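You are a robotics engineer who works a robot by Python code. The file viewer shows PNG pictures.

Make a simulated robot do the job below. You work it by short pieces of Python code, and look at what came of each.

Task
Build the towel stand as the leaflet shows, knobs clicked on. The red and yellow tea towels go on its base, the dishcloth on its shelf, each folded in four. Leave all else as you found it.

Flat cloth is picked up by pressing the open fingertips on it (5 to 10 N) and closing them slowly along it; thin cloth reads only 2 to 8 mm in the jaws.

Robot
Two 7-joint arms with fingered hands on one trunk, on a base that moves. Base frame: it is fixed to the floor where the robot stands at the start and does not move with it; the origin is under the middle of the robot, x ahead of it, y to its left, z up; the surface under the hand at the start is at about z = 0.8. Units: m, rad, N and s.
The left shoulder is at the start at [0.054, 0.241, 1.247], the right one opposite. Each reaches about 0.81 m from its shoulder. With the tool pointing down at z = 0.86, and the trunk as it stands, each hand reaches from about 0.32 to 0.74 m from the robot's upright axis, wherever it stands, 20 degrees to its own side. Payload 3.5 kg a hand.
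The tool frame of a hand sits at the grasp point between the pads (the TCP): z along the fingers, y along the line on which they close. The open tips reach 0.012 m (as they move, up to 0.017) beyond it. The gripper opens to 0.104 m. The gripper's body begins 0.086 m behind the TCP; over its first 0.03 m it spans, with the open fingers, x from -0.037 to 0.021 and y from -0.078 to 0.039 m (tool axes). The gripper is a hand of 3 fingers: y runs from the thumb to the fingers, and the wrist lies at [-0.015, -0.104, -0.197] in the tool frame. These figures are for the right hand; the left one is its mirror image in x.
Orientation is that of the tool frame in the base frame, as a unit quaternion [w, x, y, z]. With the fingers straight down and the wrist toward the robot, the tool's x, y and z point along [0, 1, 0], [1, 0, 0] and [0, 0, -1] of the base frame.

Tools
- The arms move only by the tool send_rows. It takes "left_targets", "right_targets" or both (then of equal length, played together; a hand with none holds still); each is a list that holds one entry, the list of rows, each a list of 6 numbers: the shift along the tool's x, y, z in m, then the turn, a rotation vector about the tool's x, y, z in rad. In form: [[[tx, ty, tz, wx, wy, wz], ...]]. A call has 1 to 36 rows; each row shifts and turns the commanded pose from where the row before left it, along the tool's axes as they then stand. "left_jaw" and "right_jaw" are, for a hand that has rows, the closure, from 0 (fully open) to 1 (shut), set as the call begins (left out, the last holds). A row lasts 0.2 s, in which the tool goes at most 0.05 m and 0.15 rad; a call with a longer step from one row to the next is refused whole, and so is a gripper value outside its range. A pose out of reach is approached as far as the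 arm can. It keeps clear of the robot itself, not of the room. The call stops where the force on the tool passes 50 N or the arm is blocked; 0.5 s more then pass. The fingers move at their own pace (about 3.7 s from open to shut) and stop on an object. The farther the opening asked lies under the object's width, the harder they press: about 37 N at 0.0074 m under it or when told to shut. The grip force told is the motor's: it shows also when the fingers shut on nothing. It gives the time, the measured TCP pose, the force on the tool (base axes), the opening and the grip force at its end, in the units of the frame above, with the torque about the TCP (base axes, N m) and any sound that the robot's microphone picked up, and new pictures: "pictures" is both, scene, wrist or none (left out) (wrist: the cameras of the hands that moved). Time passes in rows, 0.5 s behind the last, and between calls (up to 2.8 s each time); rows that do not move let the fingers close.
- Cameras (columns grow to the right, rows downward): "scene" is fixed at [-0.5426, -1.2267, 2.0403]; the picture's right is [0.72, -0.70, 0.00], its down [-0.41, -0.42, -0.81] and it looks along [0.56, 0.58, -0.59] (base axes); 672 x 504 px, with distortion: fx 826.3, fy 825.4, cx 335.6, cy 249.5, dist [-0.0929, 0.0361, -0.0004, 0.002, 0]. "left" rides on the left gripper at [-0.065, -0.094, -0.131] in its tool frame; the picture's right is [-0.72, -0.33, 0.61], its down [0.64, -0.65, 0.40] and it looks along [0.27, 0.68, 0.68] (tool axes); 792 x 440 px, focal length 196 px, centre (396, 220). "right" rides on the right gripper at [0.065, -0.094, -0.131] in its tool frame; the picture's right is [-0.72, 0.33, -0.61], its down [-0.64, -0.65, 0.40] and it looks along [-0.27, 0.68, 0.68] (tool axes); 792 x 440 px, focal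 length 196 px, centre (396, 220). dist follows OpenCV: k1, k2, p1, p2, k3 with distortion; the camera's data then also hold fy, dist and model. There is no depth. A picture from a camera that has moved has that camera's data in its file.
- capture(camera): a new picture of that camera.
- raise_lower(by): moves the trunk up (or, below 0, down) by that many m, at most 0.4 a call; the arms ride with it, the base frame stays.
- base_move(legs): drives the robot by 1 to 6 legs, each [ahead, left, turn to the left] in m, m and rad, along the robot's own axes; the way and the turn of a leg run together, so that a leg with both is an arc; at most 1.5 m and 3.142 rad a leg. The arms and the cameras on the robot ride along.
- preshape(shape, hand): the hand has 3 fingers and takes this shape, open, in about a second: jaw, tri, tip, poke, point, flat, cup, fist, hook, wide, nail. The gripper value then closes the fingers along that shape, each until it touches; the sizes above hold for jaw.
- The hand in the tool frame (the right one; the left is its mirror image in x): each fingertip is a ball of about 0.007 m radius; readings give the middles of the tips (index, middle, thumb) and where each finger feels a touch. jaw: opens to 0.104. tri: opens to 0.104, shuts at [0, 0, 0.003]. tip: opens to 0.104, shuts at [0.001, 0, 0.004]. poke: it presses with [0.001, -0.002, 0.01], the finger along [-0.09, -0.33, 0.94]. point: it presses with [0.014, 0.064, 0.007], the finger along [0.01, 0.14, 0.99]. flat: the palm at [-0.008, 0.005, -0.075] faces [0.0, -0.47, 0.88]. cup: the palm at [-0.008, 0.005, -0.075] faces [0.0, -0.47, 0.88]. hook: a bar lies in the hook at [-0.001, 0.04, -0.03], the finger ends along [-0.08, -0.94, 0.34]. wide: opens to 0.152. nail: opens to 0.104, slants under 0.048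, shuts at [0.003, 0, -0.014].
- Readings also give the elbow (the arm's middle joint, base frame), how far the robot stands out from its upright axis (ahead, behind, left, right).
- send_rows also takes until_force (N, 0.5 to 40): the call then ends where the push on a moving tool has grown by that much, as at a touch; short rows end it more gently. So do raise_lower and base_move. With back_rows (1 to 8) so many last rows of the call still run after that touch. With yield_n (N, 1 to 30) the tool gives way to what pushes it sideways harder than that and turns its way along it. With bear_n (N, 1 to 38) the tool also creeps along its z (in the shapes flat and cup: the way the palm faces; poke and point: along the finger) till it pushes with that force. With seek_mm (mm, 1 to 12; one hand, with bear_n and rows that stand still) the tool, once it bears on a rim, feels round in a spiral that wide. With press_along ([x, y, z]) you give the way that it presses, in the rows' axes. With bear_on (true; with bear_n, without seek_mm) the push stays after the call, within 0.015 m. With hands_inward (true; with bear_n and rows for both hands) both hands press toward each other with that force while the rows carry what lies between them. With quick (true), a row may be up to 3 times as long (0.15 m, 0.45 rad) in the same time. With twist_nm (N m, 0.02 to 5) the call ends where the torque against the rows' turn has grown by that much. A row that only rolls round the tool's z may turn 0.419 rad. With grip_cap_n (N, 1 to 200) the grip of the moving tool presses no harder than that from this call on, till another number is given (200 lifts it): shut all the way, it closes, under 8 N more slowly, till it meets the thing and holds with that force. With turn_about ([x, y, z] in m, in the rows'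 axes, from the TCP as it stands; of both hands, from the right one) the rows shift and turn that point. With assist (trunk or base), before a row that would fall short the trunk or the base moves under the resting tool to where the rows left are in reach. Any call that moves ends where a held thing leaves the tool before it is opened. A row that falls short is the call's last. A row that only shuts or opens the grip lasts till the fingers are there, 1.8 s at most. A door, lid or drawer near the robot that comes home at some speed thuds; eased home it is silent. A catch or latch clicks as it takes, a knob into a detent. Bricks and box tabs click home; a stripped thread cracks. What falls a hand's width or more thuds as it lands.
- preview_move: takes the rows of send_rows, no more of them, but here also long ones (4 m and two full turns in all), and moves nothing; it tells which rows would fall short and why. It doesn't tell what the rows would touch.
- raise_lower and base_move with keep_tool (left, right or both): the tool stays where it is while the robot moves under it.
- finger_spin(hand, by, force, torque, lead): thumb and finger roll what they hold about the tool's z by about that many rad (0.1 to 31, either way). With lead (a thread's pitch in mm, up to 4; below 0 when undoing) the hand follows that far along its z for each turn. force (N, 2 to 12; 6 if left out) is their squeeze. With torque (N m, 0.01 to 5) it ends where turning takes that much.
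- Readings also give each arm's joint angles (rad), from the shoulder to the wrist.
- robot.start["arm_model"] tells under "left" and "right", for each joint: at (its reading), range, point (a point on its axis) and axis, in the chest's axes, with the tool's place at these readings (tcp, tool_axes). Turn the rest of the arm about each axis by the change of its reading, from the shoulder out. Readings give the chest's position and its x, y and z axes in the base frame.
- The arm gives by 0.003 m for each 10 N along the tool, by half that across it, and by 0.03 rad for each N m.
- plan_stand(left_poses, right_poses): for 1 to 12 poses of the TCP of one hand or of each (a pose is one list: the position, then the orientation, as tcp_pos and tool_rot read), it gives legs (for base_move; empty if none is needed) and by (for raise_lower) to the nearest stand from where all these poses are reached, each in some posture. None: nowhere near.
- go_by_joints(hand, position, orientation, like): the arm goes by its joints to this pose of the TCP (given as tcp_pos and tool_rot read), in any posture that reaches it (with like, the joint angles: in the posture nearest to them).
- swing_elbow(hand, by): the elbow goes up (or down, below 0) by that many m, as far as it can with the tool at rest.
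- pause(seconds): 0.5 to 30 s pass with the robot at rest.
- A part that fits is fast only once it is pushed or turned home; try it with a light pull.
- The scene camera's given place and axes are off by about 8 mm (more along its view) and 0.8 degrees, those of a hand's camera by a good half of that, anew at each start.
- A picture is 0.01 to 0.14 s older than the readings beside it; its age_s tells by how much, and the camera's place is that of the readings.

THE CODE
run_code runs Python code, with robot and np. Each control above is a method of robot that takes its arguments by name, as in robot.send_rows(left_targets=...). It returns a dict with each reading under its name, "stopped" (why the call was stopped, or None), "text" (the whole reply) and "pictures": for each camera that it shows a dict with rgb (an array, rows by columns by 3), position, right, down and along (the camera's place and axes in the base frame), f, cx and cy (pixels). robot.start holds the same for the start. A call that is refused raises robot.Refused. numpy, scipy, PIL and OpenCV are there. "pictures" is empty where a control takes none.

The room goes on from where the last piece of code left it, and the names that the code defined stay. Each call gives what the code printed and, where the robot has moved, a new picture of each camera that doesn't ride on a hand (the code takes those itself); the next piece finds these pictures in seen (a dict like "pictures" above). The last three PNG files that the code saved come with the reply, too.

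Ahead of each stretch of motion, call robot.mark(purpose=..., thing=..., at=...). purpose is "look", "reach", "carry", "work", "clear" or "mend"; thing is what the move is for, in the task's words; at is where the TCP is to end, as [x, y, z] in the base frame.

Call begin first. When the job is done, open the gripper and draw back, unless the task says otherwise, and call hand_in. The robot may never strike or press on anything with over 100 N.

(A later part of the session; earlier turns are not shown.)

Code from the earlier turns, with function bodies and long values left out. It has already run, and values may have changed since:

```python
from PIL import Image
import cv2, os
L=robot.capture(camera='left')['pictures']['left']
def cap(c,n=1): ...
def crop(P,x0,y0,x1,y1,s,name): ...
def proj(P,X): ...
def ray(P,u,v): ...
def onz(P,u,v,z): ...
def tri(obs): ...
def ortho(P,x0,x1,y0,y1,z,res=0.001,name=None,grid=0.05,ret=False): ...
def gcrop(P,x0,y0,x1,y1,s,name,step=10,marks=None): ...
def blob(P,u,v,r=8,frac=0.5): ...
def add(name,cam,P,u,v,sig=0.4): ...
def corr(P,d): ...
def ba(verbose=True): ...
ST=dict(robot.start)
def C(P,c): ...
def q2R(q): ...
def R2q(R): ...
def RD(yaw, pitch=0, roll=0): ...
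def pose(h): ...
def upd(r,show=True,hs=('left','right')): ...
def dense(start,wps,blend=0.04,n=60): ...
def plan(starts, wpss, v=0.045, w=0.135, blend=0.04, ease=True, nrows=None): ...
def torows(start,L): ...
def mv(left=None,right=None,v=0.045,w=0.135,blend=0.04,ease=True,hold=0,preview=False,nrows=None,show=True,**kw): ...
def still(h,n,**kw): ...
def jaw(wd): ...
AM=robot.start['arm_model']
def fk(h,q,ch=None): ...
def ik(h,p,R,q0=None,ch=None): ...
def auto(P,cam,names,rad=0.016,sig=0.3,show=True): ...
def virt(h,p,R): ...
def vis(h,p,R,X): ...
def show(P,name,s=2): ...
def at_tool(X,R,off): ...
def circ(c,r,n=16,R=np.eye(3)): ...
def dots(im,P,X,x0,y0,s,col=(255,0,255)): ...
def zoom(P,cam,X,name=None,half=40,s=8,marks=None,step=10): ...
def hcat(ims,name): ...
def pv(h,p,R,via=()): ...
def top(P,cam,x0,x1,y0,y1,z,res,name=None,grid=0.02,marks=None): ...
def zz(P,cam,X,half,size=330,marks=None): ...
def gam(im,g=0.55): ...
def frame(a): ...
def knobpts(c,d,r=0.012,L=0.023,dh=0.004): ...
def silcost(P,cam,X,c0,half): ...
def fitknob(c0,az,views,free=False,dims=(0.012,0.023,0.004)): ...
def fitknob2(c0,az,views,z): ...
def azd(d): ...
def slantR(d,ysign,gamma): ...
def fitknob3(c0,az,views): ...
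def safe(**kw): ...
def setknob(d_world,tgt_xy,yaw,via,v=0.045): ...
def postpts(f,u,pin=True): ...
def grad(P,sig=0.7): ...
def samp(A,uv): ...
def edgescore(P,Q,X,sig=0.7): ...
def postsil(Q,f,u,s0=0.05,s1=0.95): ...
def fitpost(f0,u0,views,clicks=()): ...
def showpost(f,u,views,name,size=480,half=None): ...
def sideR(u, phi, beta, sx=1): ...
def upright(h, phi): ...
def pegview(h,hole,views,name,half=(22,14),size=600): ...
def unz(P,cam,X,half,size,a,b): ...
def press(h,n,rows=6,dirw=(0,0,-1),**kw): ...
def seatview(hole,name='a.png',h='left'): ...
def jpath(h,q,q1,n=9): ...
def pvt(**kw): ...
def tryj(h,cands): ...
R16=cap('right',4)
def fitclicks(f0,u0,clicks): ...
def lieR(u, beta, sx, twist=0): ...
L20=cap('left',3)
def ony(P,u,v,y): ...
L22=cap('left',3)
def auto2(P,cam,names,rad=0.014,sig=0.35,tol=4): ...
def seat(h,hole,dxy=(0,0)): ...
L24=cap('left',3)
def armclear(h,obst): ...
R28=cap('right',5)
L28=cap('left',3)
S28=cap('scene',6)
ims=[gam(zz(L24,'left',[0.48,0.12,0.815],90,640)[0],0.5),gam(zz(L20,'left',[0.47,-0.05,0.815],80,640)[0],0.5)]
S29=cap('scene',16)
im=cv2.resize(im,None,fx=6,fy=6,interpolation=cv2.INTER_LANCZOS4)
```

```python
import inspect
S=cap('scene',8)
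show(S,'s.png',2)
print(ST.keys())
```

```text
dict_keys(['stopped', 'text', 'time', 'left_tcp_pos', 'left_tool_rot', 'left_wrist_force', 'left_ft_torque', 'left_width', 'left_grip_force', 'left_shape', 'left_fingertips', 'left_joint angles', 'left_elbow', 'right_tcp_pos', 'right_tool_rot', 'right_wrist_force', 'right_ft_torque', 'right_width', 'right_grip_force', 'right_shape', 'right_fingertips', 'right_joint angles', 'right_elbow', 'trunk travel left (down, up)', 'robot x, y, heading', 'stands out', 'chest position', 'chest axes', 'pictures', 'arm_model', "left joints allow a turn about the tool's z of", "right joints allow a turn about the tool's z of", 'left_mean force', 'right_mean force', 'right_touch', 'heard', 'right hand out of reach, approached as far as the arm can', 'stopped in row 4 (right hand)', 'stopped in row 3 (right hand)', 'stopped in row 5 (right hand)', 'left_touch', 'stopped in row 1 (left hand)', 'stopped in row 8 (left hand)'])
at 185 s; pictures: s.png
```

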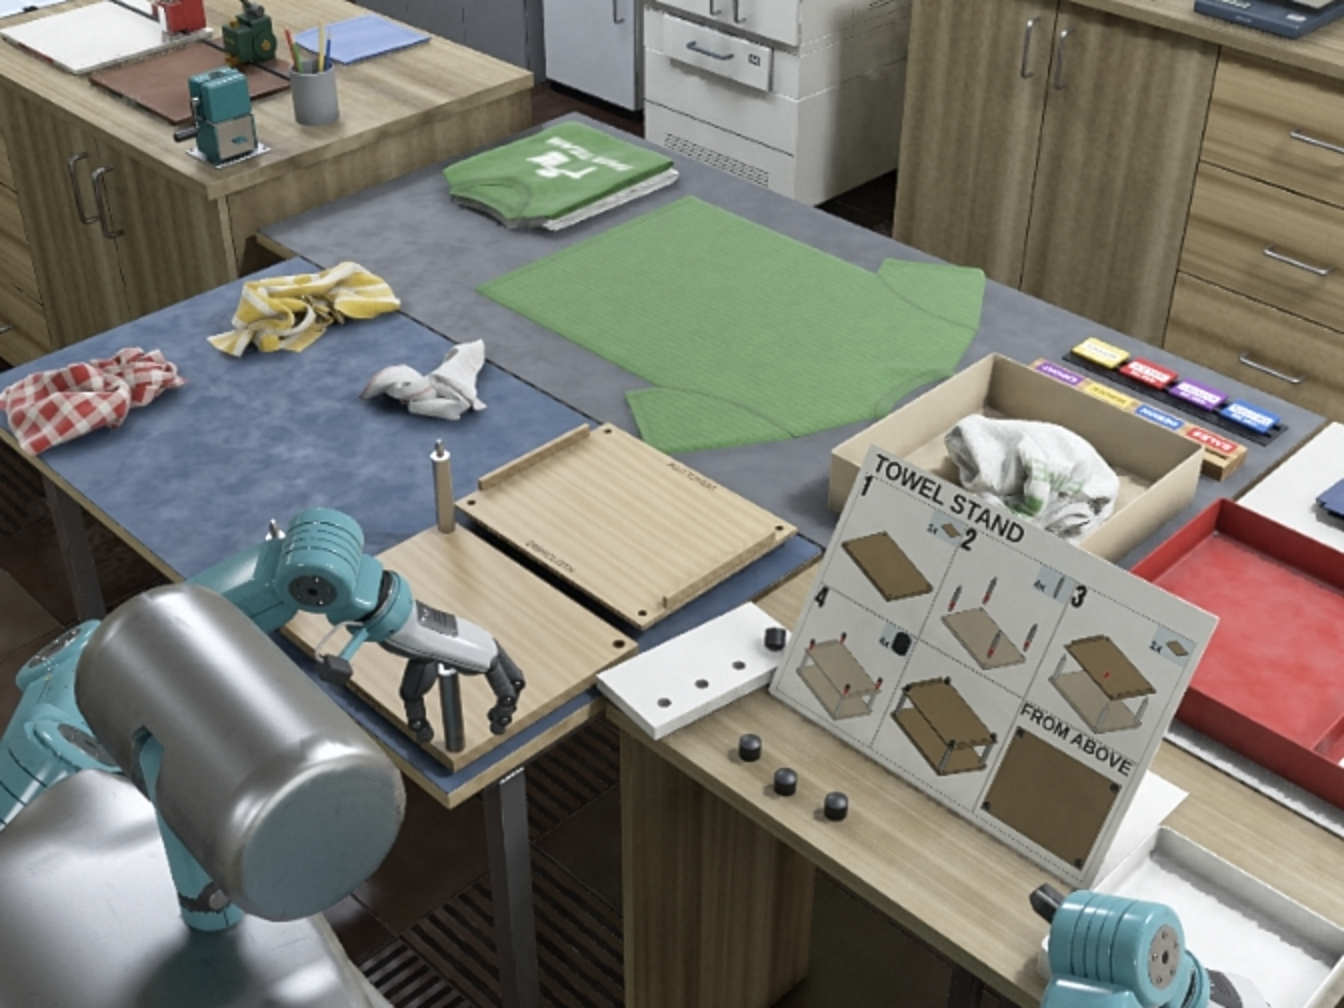

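```python
S30=cap('scene',24)
for n,(a,b,c,d) in dict(r=(0,160,110,240),y=(95,120,205,190),w=(165,155,260,225)).items():
    im=Image.fromarray(S30['rgb'][b:d,a:c]).resize(((c-a)*10,(d-b)*10),Image.LANCZOS); im.save(n+'.png')
print(ST['stands out'],ST['trunk travel left (down, up)'],ST['robot x, y, heading'])
```

```text
[0.66, 0.24, 0.56, 0.53] [-0.269, 0.486] [-0.3515, -0.5509, 0.0]
at 185 s; pictures: r.png, y.png, w.png
```

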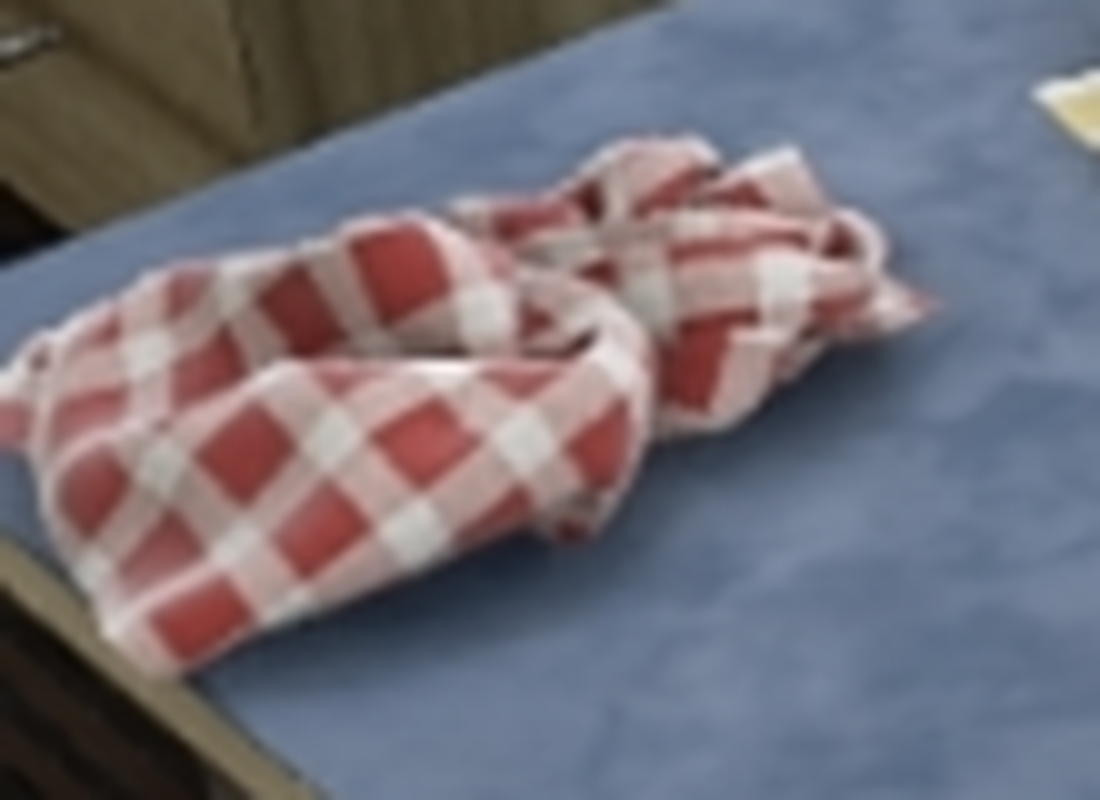

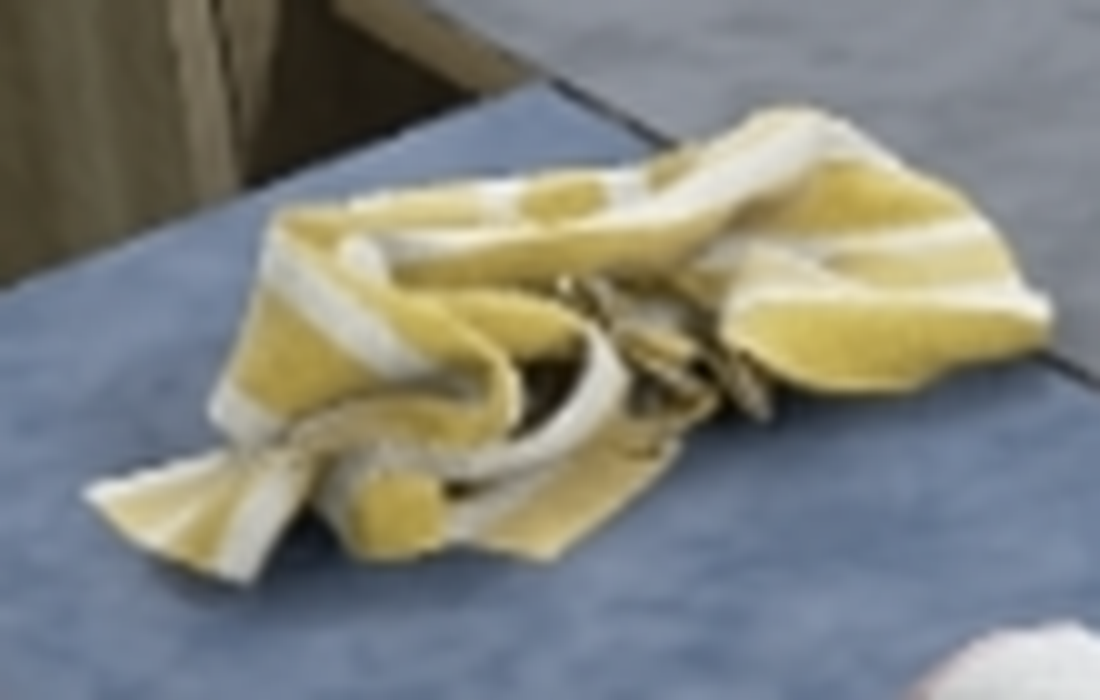

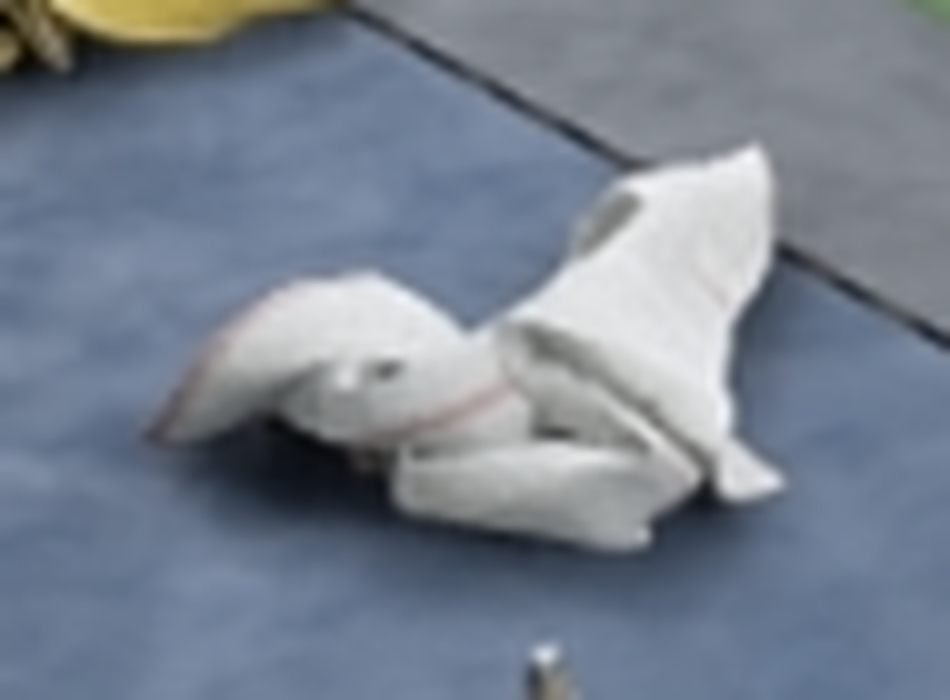

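```python
Q=C(S30,'scene')
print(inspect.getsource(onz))
for z in (0.8,0.85,0.9): print(z,[np.round(onz(Q,uv,z),3) for uv in [(105,96),(0,56),(266,37)]])
print('table far-left corner',onz(Q,(149.5,128.5),0.801))
L=cap('left',6); show(L,'l.png',1.5)
print(ST['left_joint angles'],ST['right_joint angles'])
print(np.round(np.array(AM['left']['range']),2).tolist()); print(np.round(np.array(AM['right']['range']),2).tolist())
```

```text
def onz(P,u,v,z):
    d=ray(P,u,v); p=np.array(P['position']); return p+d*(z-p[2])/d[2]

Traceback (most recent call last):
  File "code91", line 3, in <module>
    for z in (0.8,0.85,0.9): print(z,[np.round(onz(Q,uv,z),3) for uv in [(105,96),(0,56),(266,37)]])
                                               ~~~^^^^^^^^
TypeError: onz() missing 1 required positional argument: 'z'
at 185 s; pictures: none, as the robot has not moved
```

```python
for z in (0.8,0.85,0.9): print(z,[np.round(onz(Q,*uv,z),3) for uv in [(105,96),(0,56),(266,37)]])
print('table far-left corner',onz(Q,149.5,128.5,0.801))
L=cap('left',6); show(L,'l.png',1.5)
print(ST['left_joint angles'],ST['right_joint angles'])
print(np.round(np.array(AM['left']['range']),2).tolist()); print(np.round(np.array(AM['right']['range']),2).tolist())
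```

```text
0.8 [array([0.753, 1.277, 0.8  ]), array([0.651, 1.914, 0.8  ]), array([1.539, 1.318, 0.8  ])]
0.85 [array([0.701, 1.176, 0.85 ]), array([0.603, 1.787, 0.85 ]), array([1.454, 1.215, 0.85 ])]
0.9 [array([0.649, 1.075, 0.9  ]), array([0.555, 1.66 , 0.9  ]), array([1.37 , 1.112, 0.9  ])]
table far-left corner [0.72401597 0.94678029 0.801     ]
[0.808, 0.976, -0.342, 2.248, 1.183, -1.55, 0.332] [1.117, 0.834, -0.524, 1.567, 0.614, -1.649, 0.761]
[[-1.15, 2.97], [-0.4, 2.57], [-2.57, 2.57], [0.03, 2.51], [-2.86, 2.86], [-2.01, 2.01], [-3.0, 3.0]]
[[-1.15, 2.97], [-0.4, 2.57], [-2.57, 2.57], [0.03, 2.51], [-2.86, 2.86], [-2.01, 2.01], [-3.0, 3.0]]
at 185 s; pictures: l.png
```

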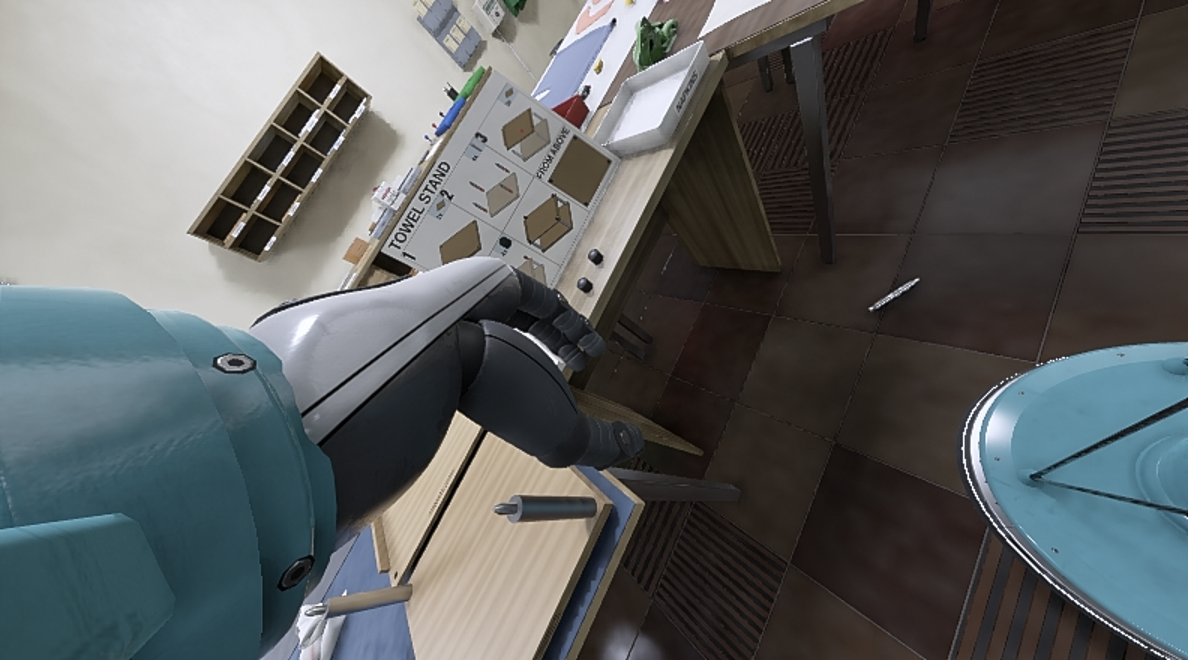

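```python
robot.mark(purpose="reach",thing="red tea towel",at=[0.23,0.87,1.075])
r=upd(robot.raise_lower(by=0.075))
if not r['stopped']:
    r=upd(robot.base_move(legs=[[0.13,1.17,0.0]]))
print(ST['robot x, y, heading'],ST['chest position'])
L=cap('left',6); Rr=cap('right',6); show(L,'l.png',1.6); show(Rr,'r.png',1.6)
```

```text
t 186.8 stopped: None
  left [ 0.1002 -0.3011  1.0735] yaw -30.1 z [-0. -0. -1.] F [0.8, -0.2, -1.0] w 0.0486 g 0.0
  right [ 0.2511 -0.9708  1.0735] yaw -30.1 z [-0.  0. -1.] F [-1.1, -0.3, 0.3] w 0.0407 g 0.0
t 193.0 stopped: None
  left [0.2345 0.8653 1.0749] yaw -30.5 z [ 0.  0. -1.] F [1.4, -0.1, -1.0] w 0.0486 g 0.1
  right [0.3807 0.1944 1.0748] yaw -30.5 z [ 0.  0. -1.] F [-0.2, 1.3, 0.4] w 0.0407 g 0.1
[-0.2229, 0.6204, -0.009] [-0.1832, 0.6192, 1.2491]
at 193 s; pictures: scene, l.png, r.png
```

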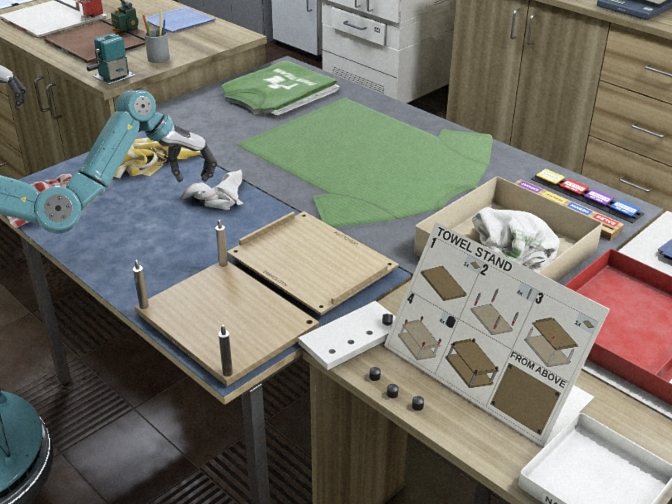

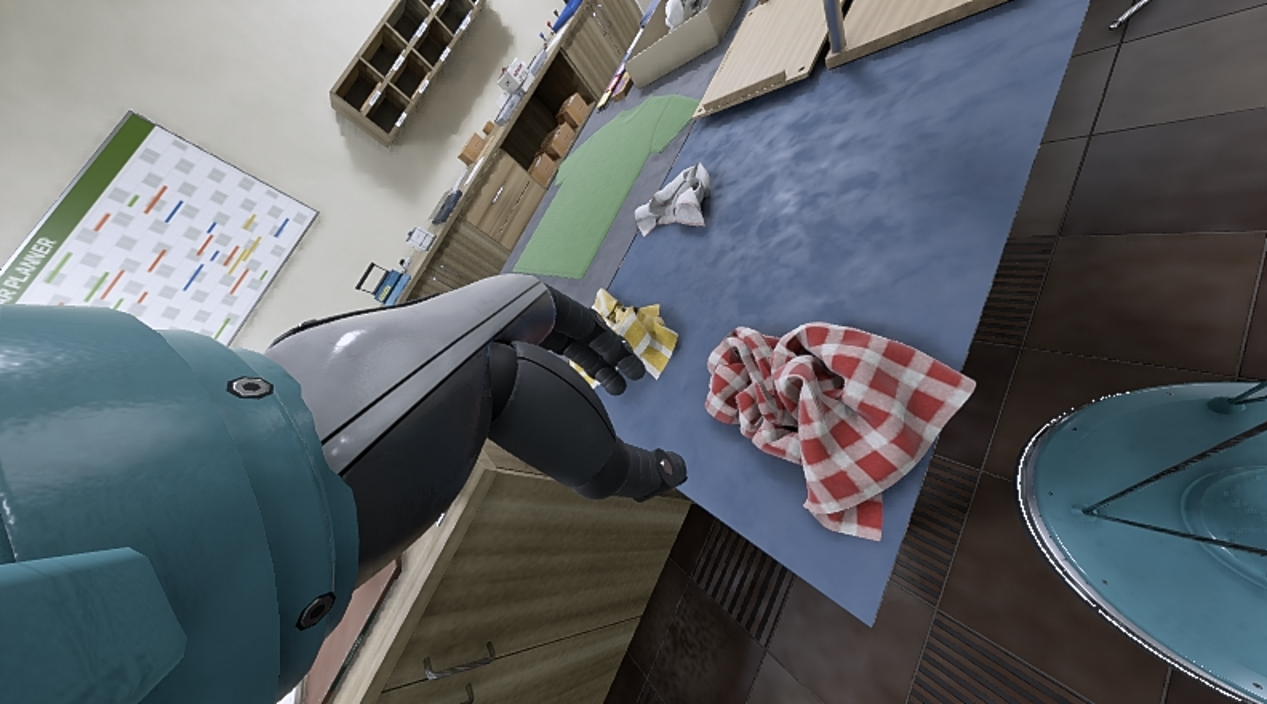

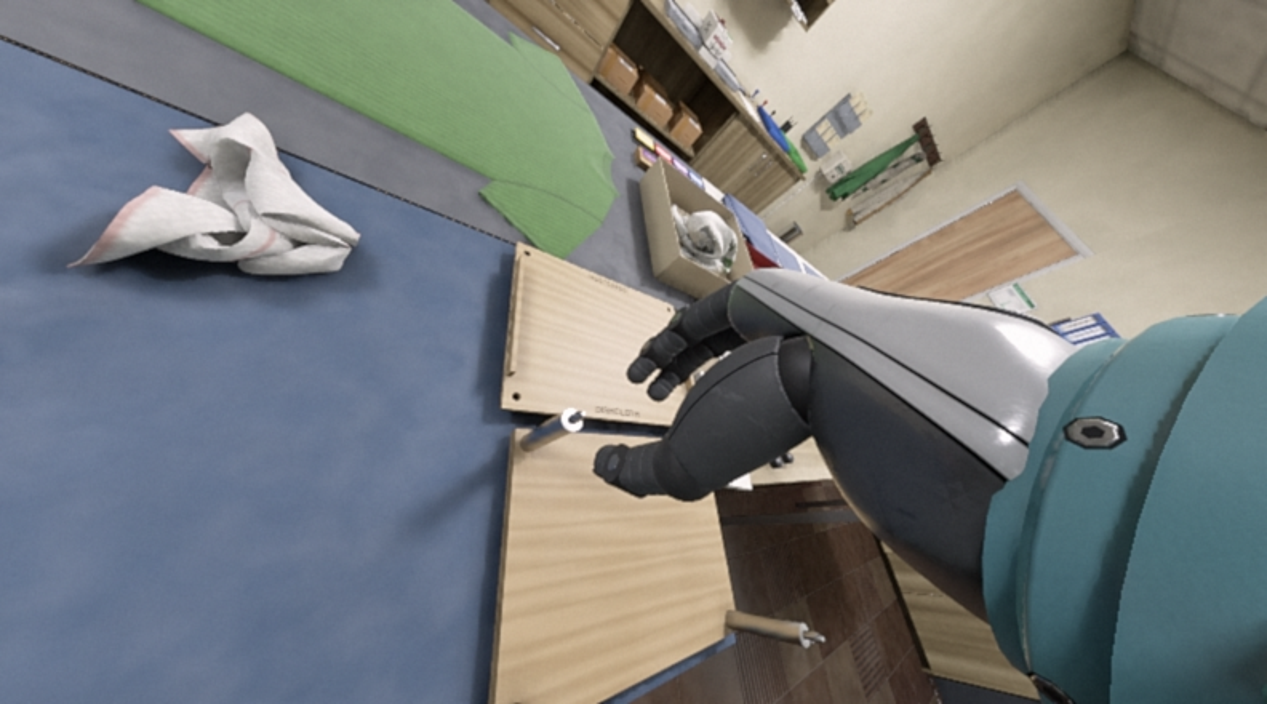

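```python
L1=cap('left',12); R1=cap('right',12)
gcrop(L1,430,190,620,350,6,'l.png',10)
top(L1,'left',0.08,0.45,0.6,0.96,0.82,0.0004,'t.png',0.05)
gcrop(R1,30,60,240,185,6,'r.png',10)
```

```text
at 193 s; pictures: l.png, t.png, r.png
```

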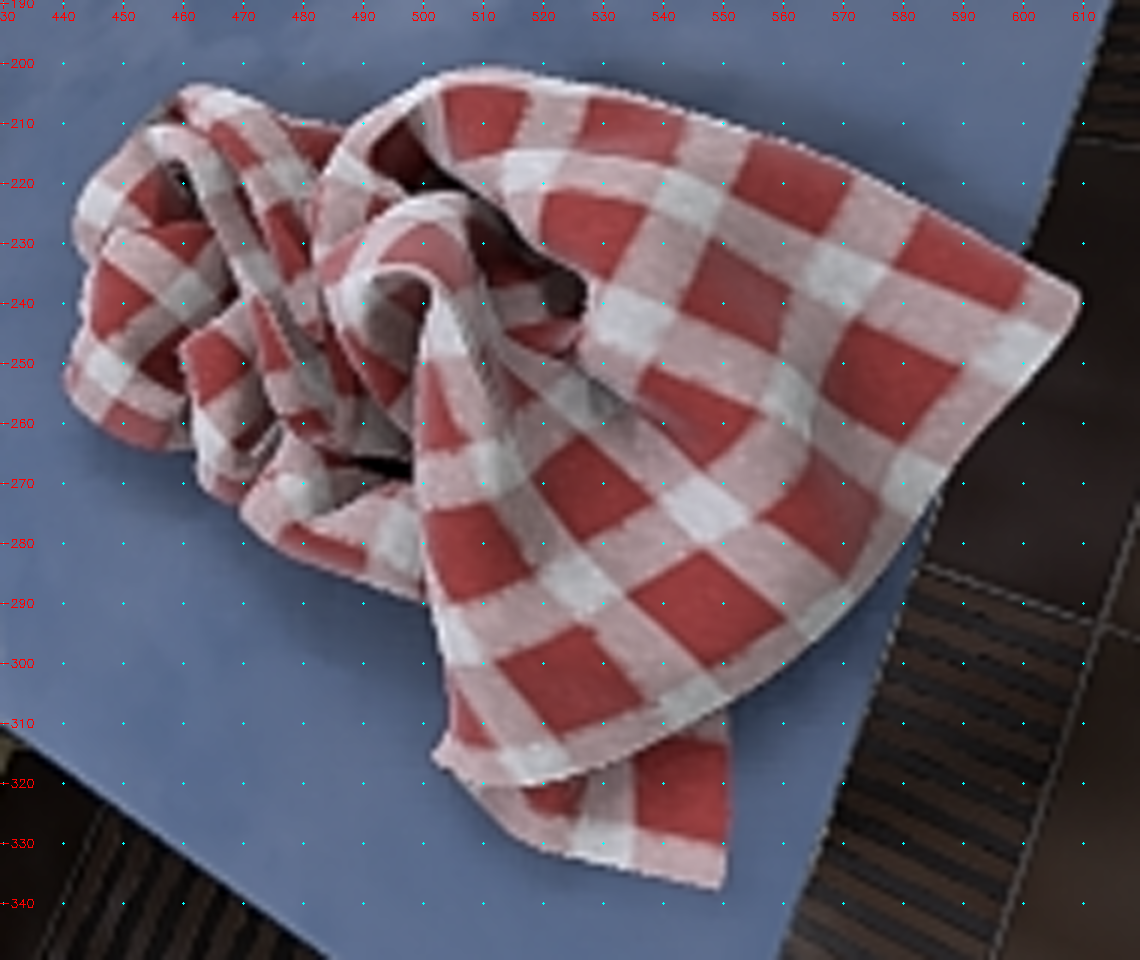

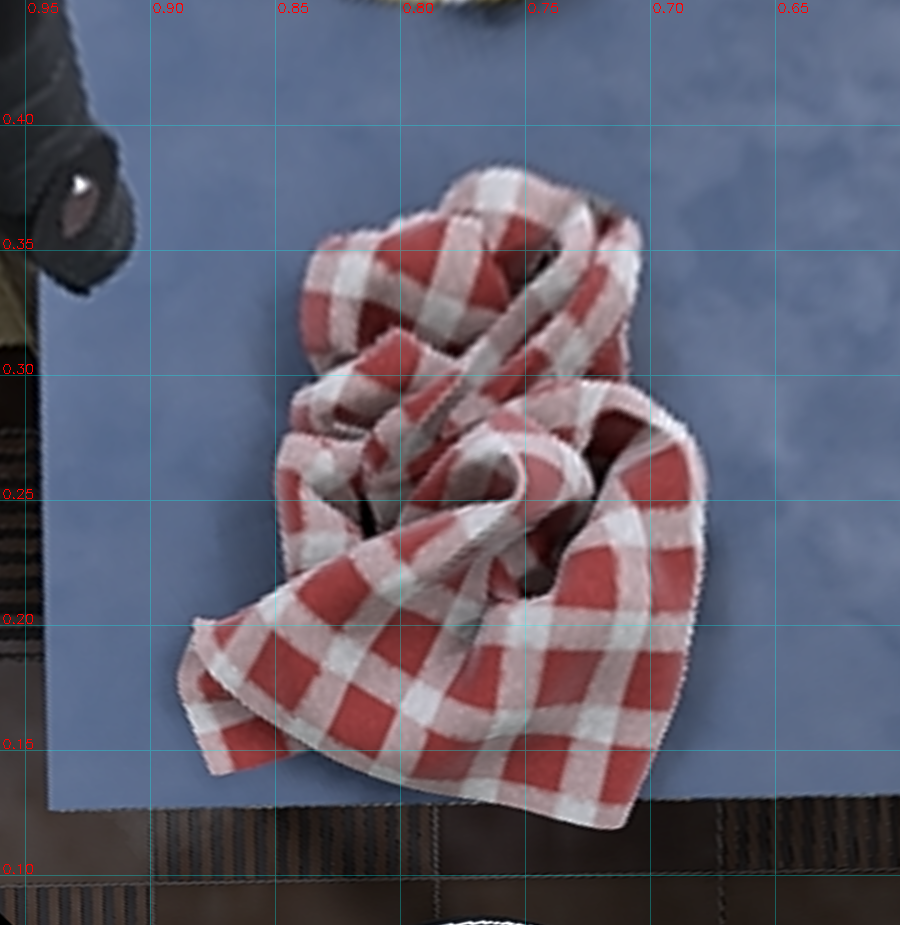

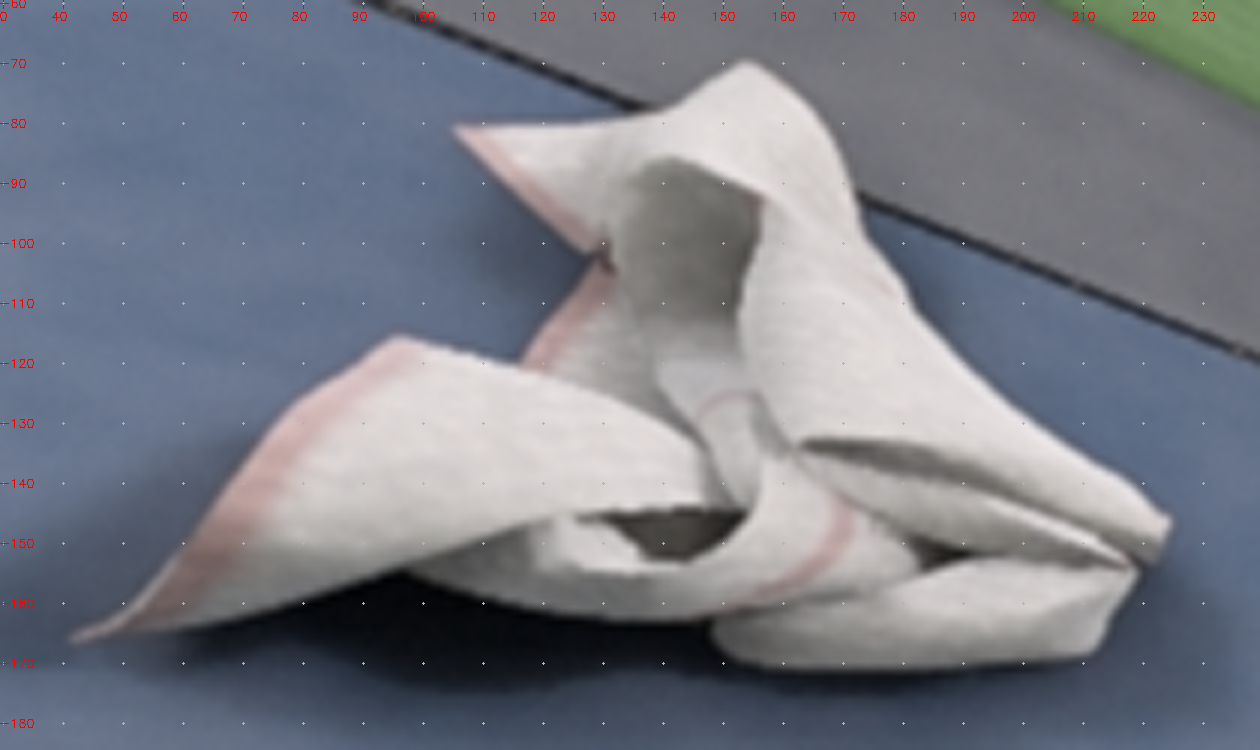

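```python
QL=C(L1,'left'); QS=C(S30,'scene')
def epi(Pa,ca,uv,Pb,cb,zs):
    Qa=C(Pa,ca); Qb=C(Pb,cb)
    return [(round(z,3),np.round(onz(Qa,*uv,z)[:2],3).tolist(),np.round(proj(Qb,onz(Qa,*uv,z))[0][0],1).tolist()) for z in zs]
for nm,uv in dict(A=(609.5,238.5),B=(550,337.5),F=(502,316),E1=(571,287),G=(510,201)).items():
    print(nm,epi(L1,'left',uv,S30,'scene',[0.80,0.81,0.82,0.83,0.84,0.85]))
gcrop(S30,0,165,100,235,11,'s.png',5)
# table edge check
print([np.round(onz(QL,*uv,0.801),3) for uv in [(613,190),(601,232),(560,348)]])
```

```text
A [(0.8, [0.119, 0.704], [13.2, 228.9]), (0.81, [0.119, 0.708], [11.8, 225.3]), (0.82, [0.119, 0.712], [10.4, 221.6]), (0.83, [0.119, 0.715], [9.0, 218.0]), (0.84, [0.119, 0.719], [7.6, 214.4]), (0.85, [0.119, 0.723], [6.2, 210.7])]
B [(0.8, [0.141, 0.876], [-6.8, 202.0]), (0.81, [0.14, 0.875], [-7.7, 199.2]), (0.82, [0.14, 0.875], [-8.6, 196.3]), (0.83, [0.139, 0.874], [-9.5, 193.5]), (0.84, [0.139, 0.874], [-10.3, 190.6]), (0.85, [0.138, 0.873], [-11.2, 187.7])]
F [(0.8, [0.206, 0.883], [12.9, 192.7]), (0.81, [0.204, 0.883], [11.7, 190.1]), (0.82, [0.202, 0.882], [10.4, 187.5]), (0.83, [0.2, 0.881], [9.1, 184.9]), (0.84, [0.198, 0.881], [7.7, 182.3]), (0.85, [0.196, 0.88], [6.4, 179.6])]
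E1 [(0.8, [0.139, 0.794], [5.4, 213.3]), (0.81, [0.139, 0.795], [4.2, 210.2]), (0.82, [0.138, 0.797], [3.0, 207.0]), (0.83, [0.138, 0.798], [1.8, 203.8]), (0.84, [0.137, 0.8], [0.7, 200.6]), (0.85, [0.137, 0.801], [-0.5, 197.4])]
G [(0.8, [0.271, 0.67], [68.8, 212.8]), (0.81, [0.267, 0.675], [66.1, 209.7]), (0.82, [0.264, 0.679], [63.5, 206.5]), (0.83, [0.26, 0.684], [60.9, 203.3]), (0.84, [0.256, 0.688], [58.2, 200.1]), (0.85, [0.253, 0.693], [55.6, 196.9])]
[array([0.134, 0.623, 0.801]), array([0.13 , 0.697, 0.801]), array([0.127, 0.882, 0.801])]
at 193 s; pictures: s.png
```

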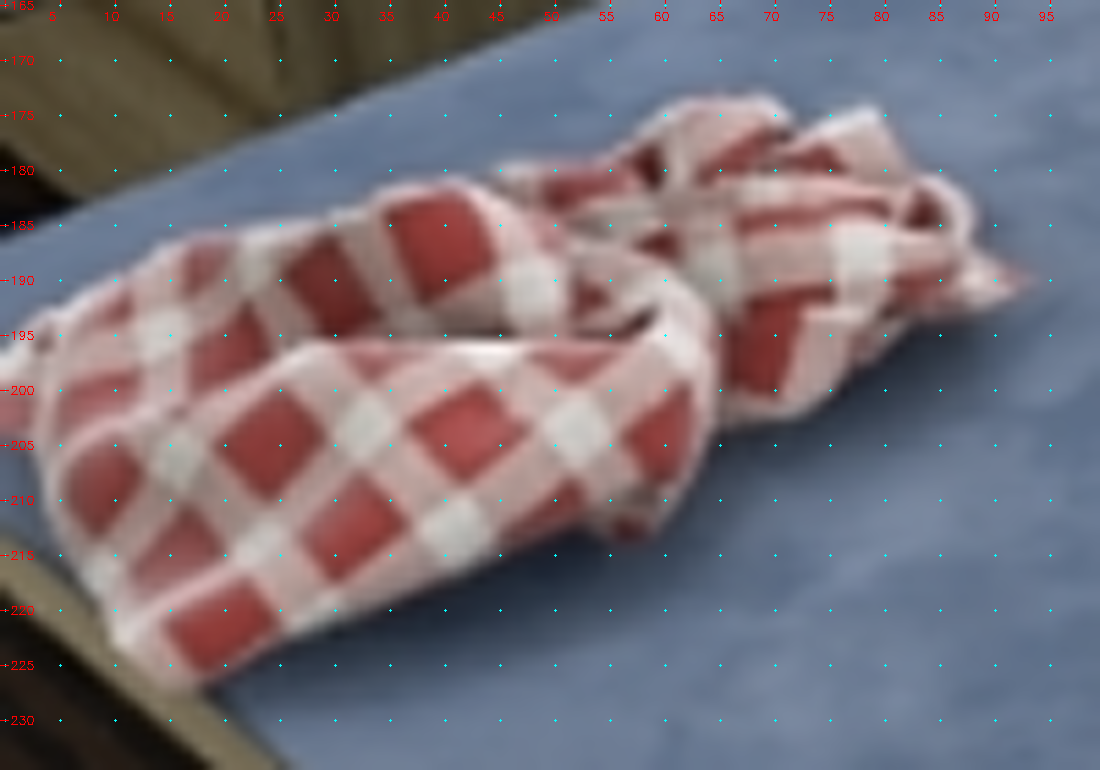

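```python
gA=np.array([0.155,0.733,0.88])
robot.mark(purpose="reach",thing="red tea towel",at=[0.155,0.733,0.812])
kw=dict(right=[(np.array([0.2,0.62,0.97]),RD(35)),(gA,RD(50))])
print(pvt(**kw))
r=safe(**kw,right_jaw=jaw(0.03),grip_cap_n=200)
print(ST['right_fingertips'],ST['right_joint angles'])
R2=cap('right',10); L2=cap('left',10); show(R2,'r.png',1.6)
top(R2,'right',0.08,0.45,0.6,0.96,0.81,0.0004,'t.png',0.05)
```

```text
16: every row is in reach
t 196.5 stopped: None
  right [0.1556 0.7339 0.8806] yaw 49.9 z [ 0.  0. -1.] F [-0.5, 0.2, 0.5] w 0.0277 g 0.1
  | right joints allow a turn about the tool's z of: [0.698, -2.094]
[[0.0064, 0.0218, 0.0044], [-0.0101, 0.0207, 0.0043], [-0.0013, -0.0227, 0.0027]] [0.695, 0.056, -1.168, 1.775, 0.335, -1.332, 0.428]
at 197 s; pictures: scene, r.png, t.png
```

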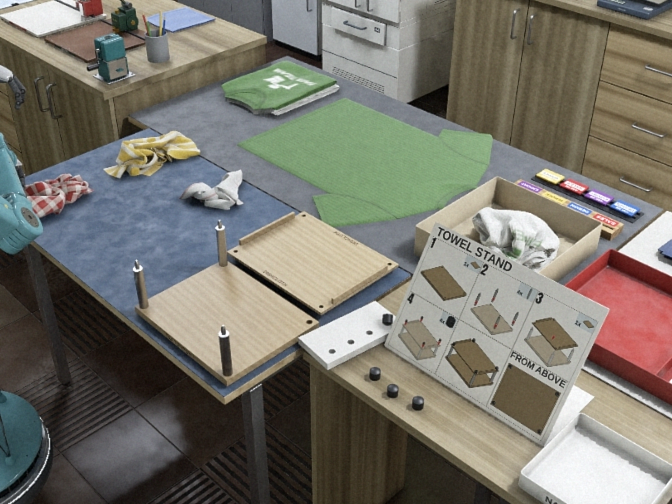

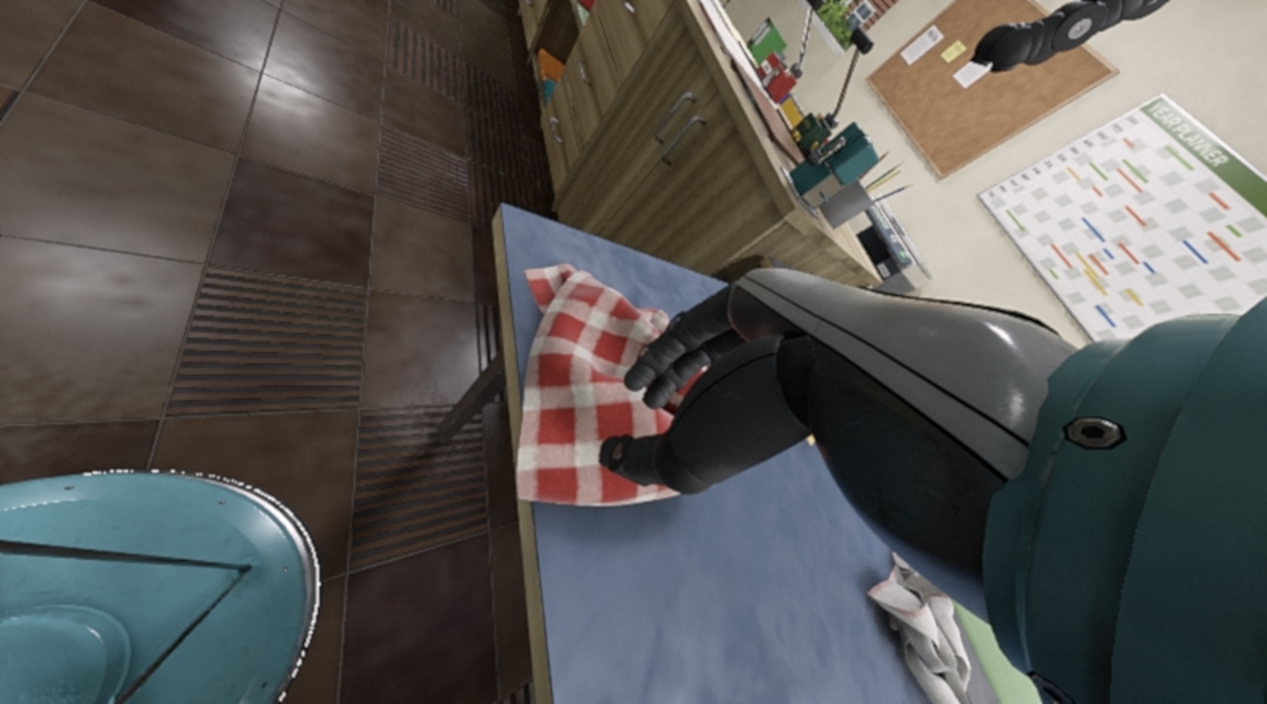

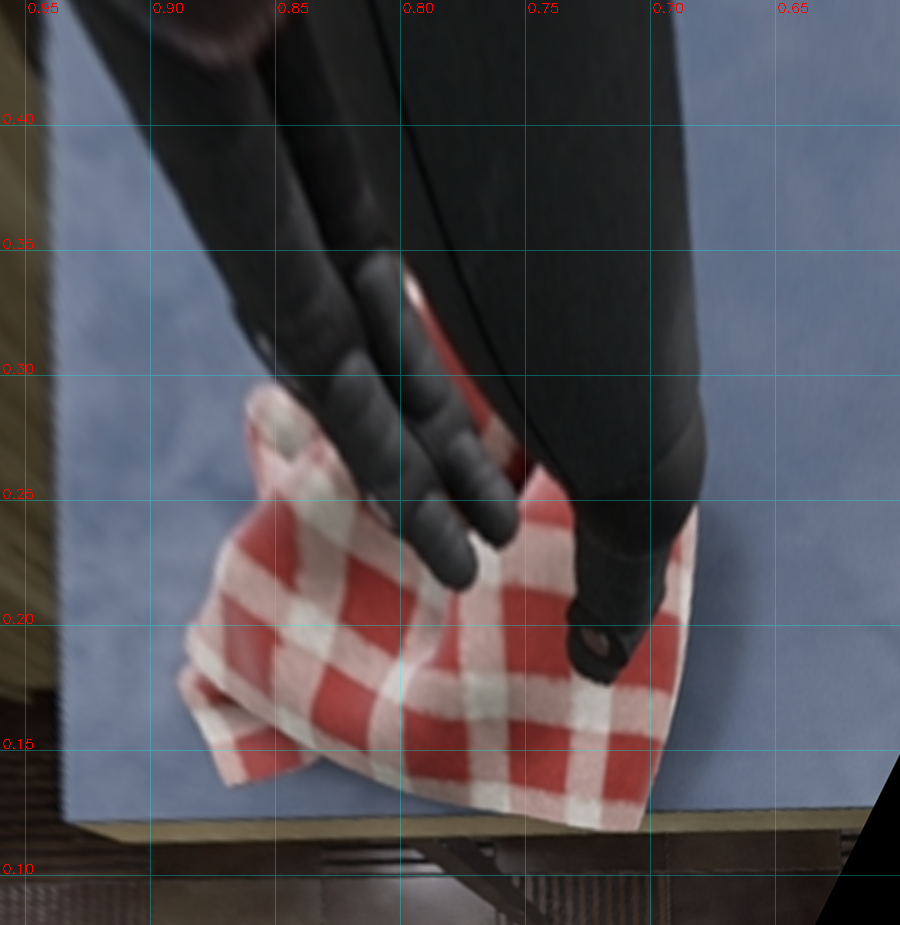

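```python
p,R=pose('right')
r=mv(right=[(np.array([0.155,0.732,0.822]),RD(50))],v=0.03)
r=mv(right=[(np.array([0.155,0.732,0.806]),RD(50))],v=0.003,ease=False,until_force=5)
r=press('right',7,rows=7,right_jaw=1.0)
print(ST['right_fingertips'])
R3=cap('right',8); gcrop(R3,300,140,480,330,6,'r.png',10)
L3=cap('left',8); gcrop(L3,430,170,660,360,5,'l.png',10)
```

```text
t 197.7 stopped: None
  right [0.1543 0.7319 0.8216] yaw 49.8 z [-0.   -0.01 -1.  ] F [-0.6, -0.1, -0.5] w 0.0277 g 0.1
  | right joints allow a turn about the tool's z of: [0.698, -1.745]
t 199.5 stopped: stopped in row 6 (right hand): the force on the tool changed by as much as was asked; the commanded pose now lies on the row's line, as far along as the tool got
  right [0.1547 0.7325 0.8143] yaw 50.2 z [-0.  0. -1.] F [-0.3, 0.1, 1.9] w 0.0297 g 0.1
  | right joints allow a turn about the tool's z of: [0.698, -1.745] | stopped in row 6 (right hand): the force on the tool changed by as much as was asked; the commanded pose now lies on the row's line, as far along as the tool got
t 202.4 stopped: None
  right [0.1549 0.7326 0.8142] yaw 50.2 z [-0.    0.01 -1.  ] F [-0.3, 0.3, 6.1] w 0.0 g 37.6
  | left_mean force: [1.29, 0.3, -0.86] | right_mean force: [-0.47, 0.54, 6.9] | right joints allow a turn about the tool's z of: [0.698, -1.745]
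[[0.0072, 0.0043, 0.0039], [-0.0103, 0.0012, 0.0035], [-0.0013, -0.0103, 0.0033]]
at 202 s; pictures: scene, r.png, l.png
```

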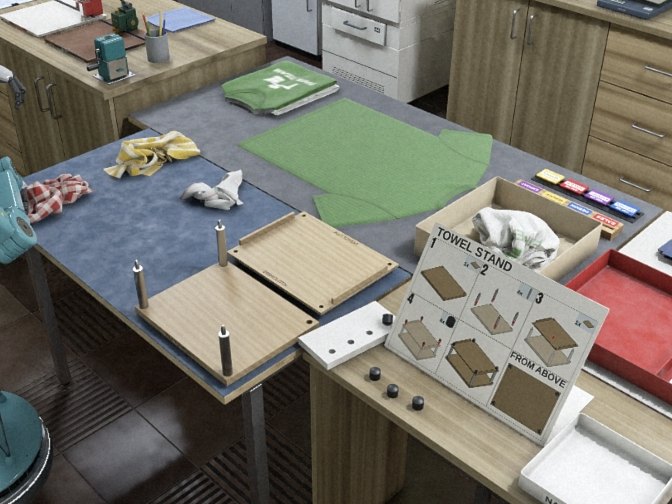

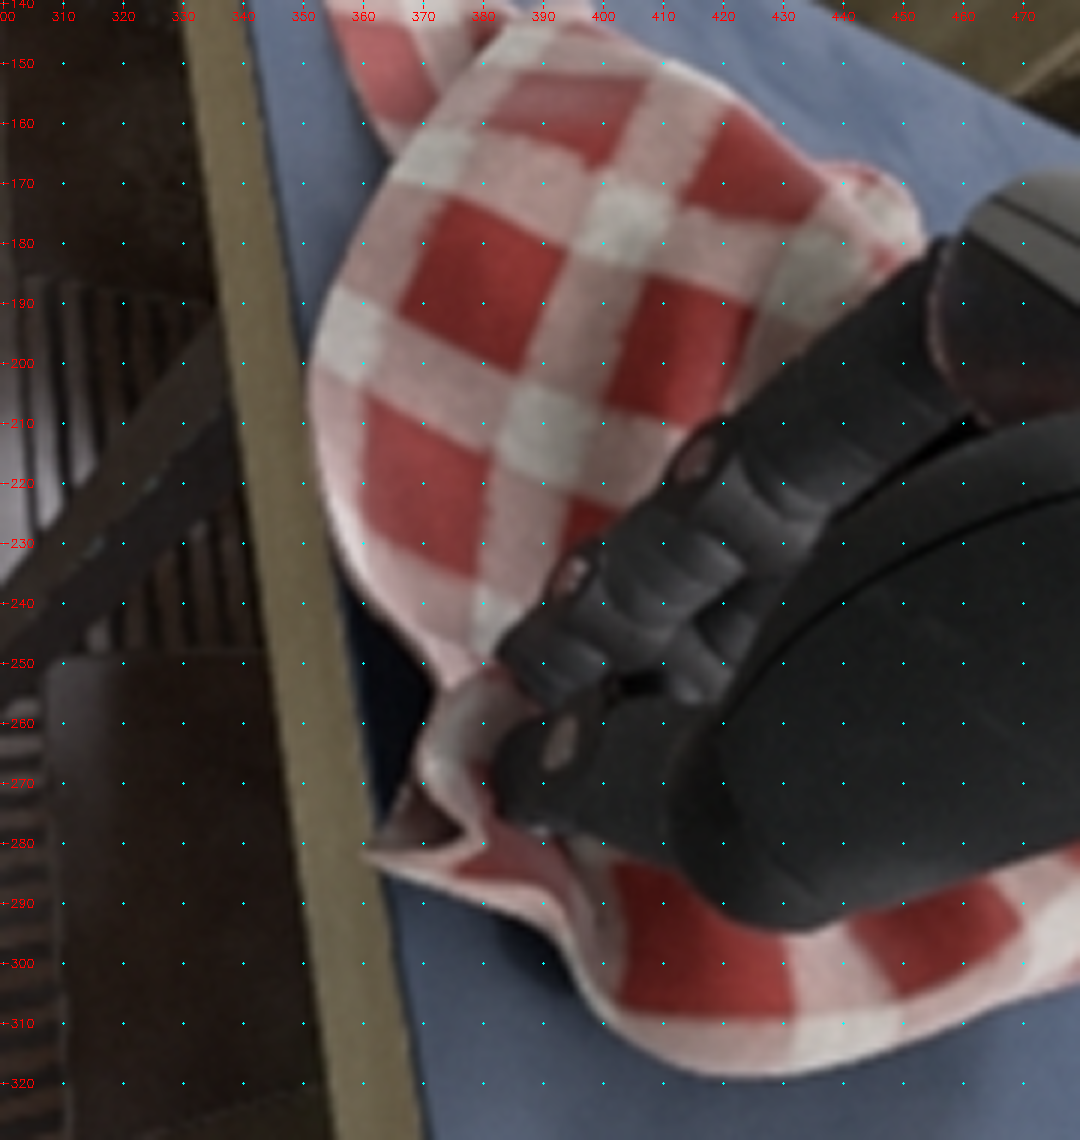

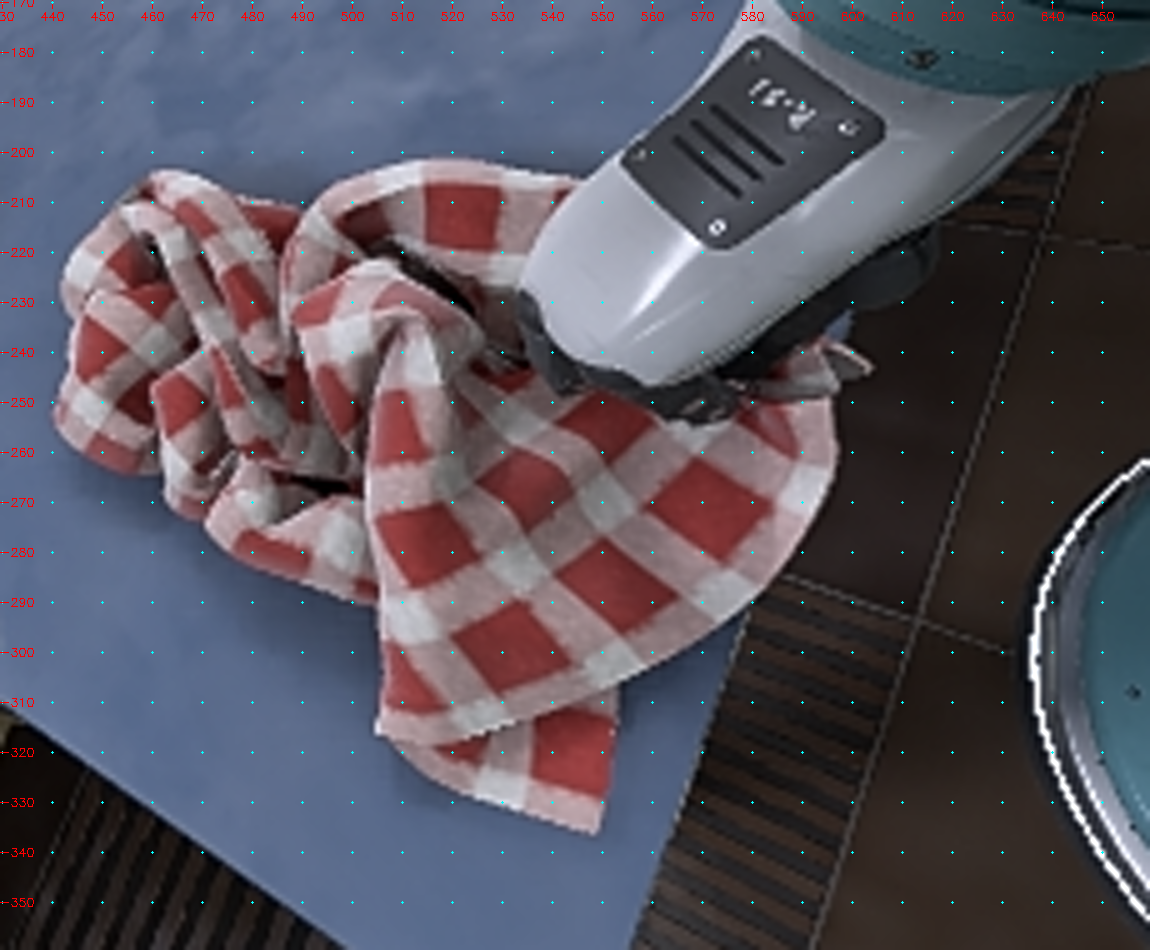

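```python
robot.mark(purpose="work",thing="red tea towel",at=[0.24,0.58,1.14])
kw=dict(right=[(np.array([0.16,0.72,0.88]),RD(50)),(np.array([0.24,0.58,1.14]),RD(45,25))],v=0.035)
r=safe(**kw)
print(ST['right_fingertips'],ST['right_joint angles'])
R4=cap('right',6); L4=cap('left',6); S4=cap('scene',6); show(R4,'r.png',1.6); show(L4,'l.png',1.6); gcrop(S4,0,60,220,260,5,'s.png',20)
```

```text
t 205.5 stopped: None
  right [0.24   0.5795 1.1374] yaw 45.0 z [ 0.3   0.3  -0.91] F [-0.3, 0.6, 0.4] w 0.0 g 36.5
  | right joints allow a turn about the tool's z of: [0.873, -3.665]
[[0.0068, 0.003, 0.0043], [-0.0102, -0.0046, -0.0001], [-0.0012, -0.0076, 0.0017]] [0.918, 0.464, -0.599, 2.269, 0.801, -1.396, 0.379]
at 208 s; pictures: scene, r.png, l.png, s.png
```

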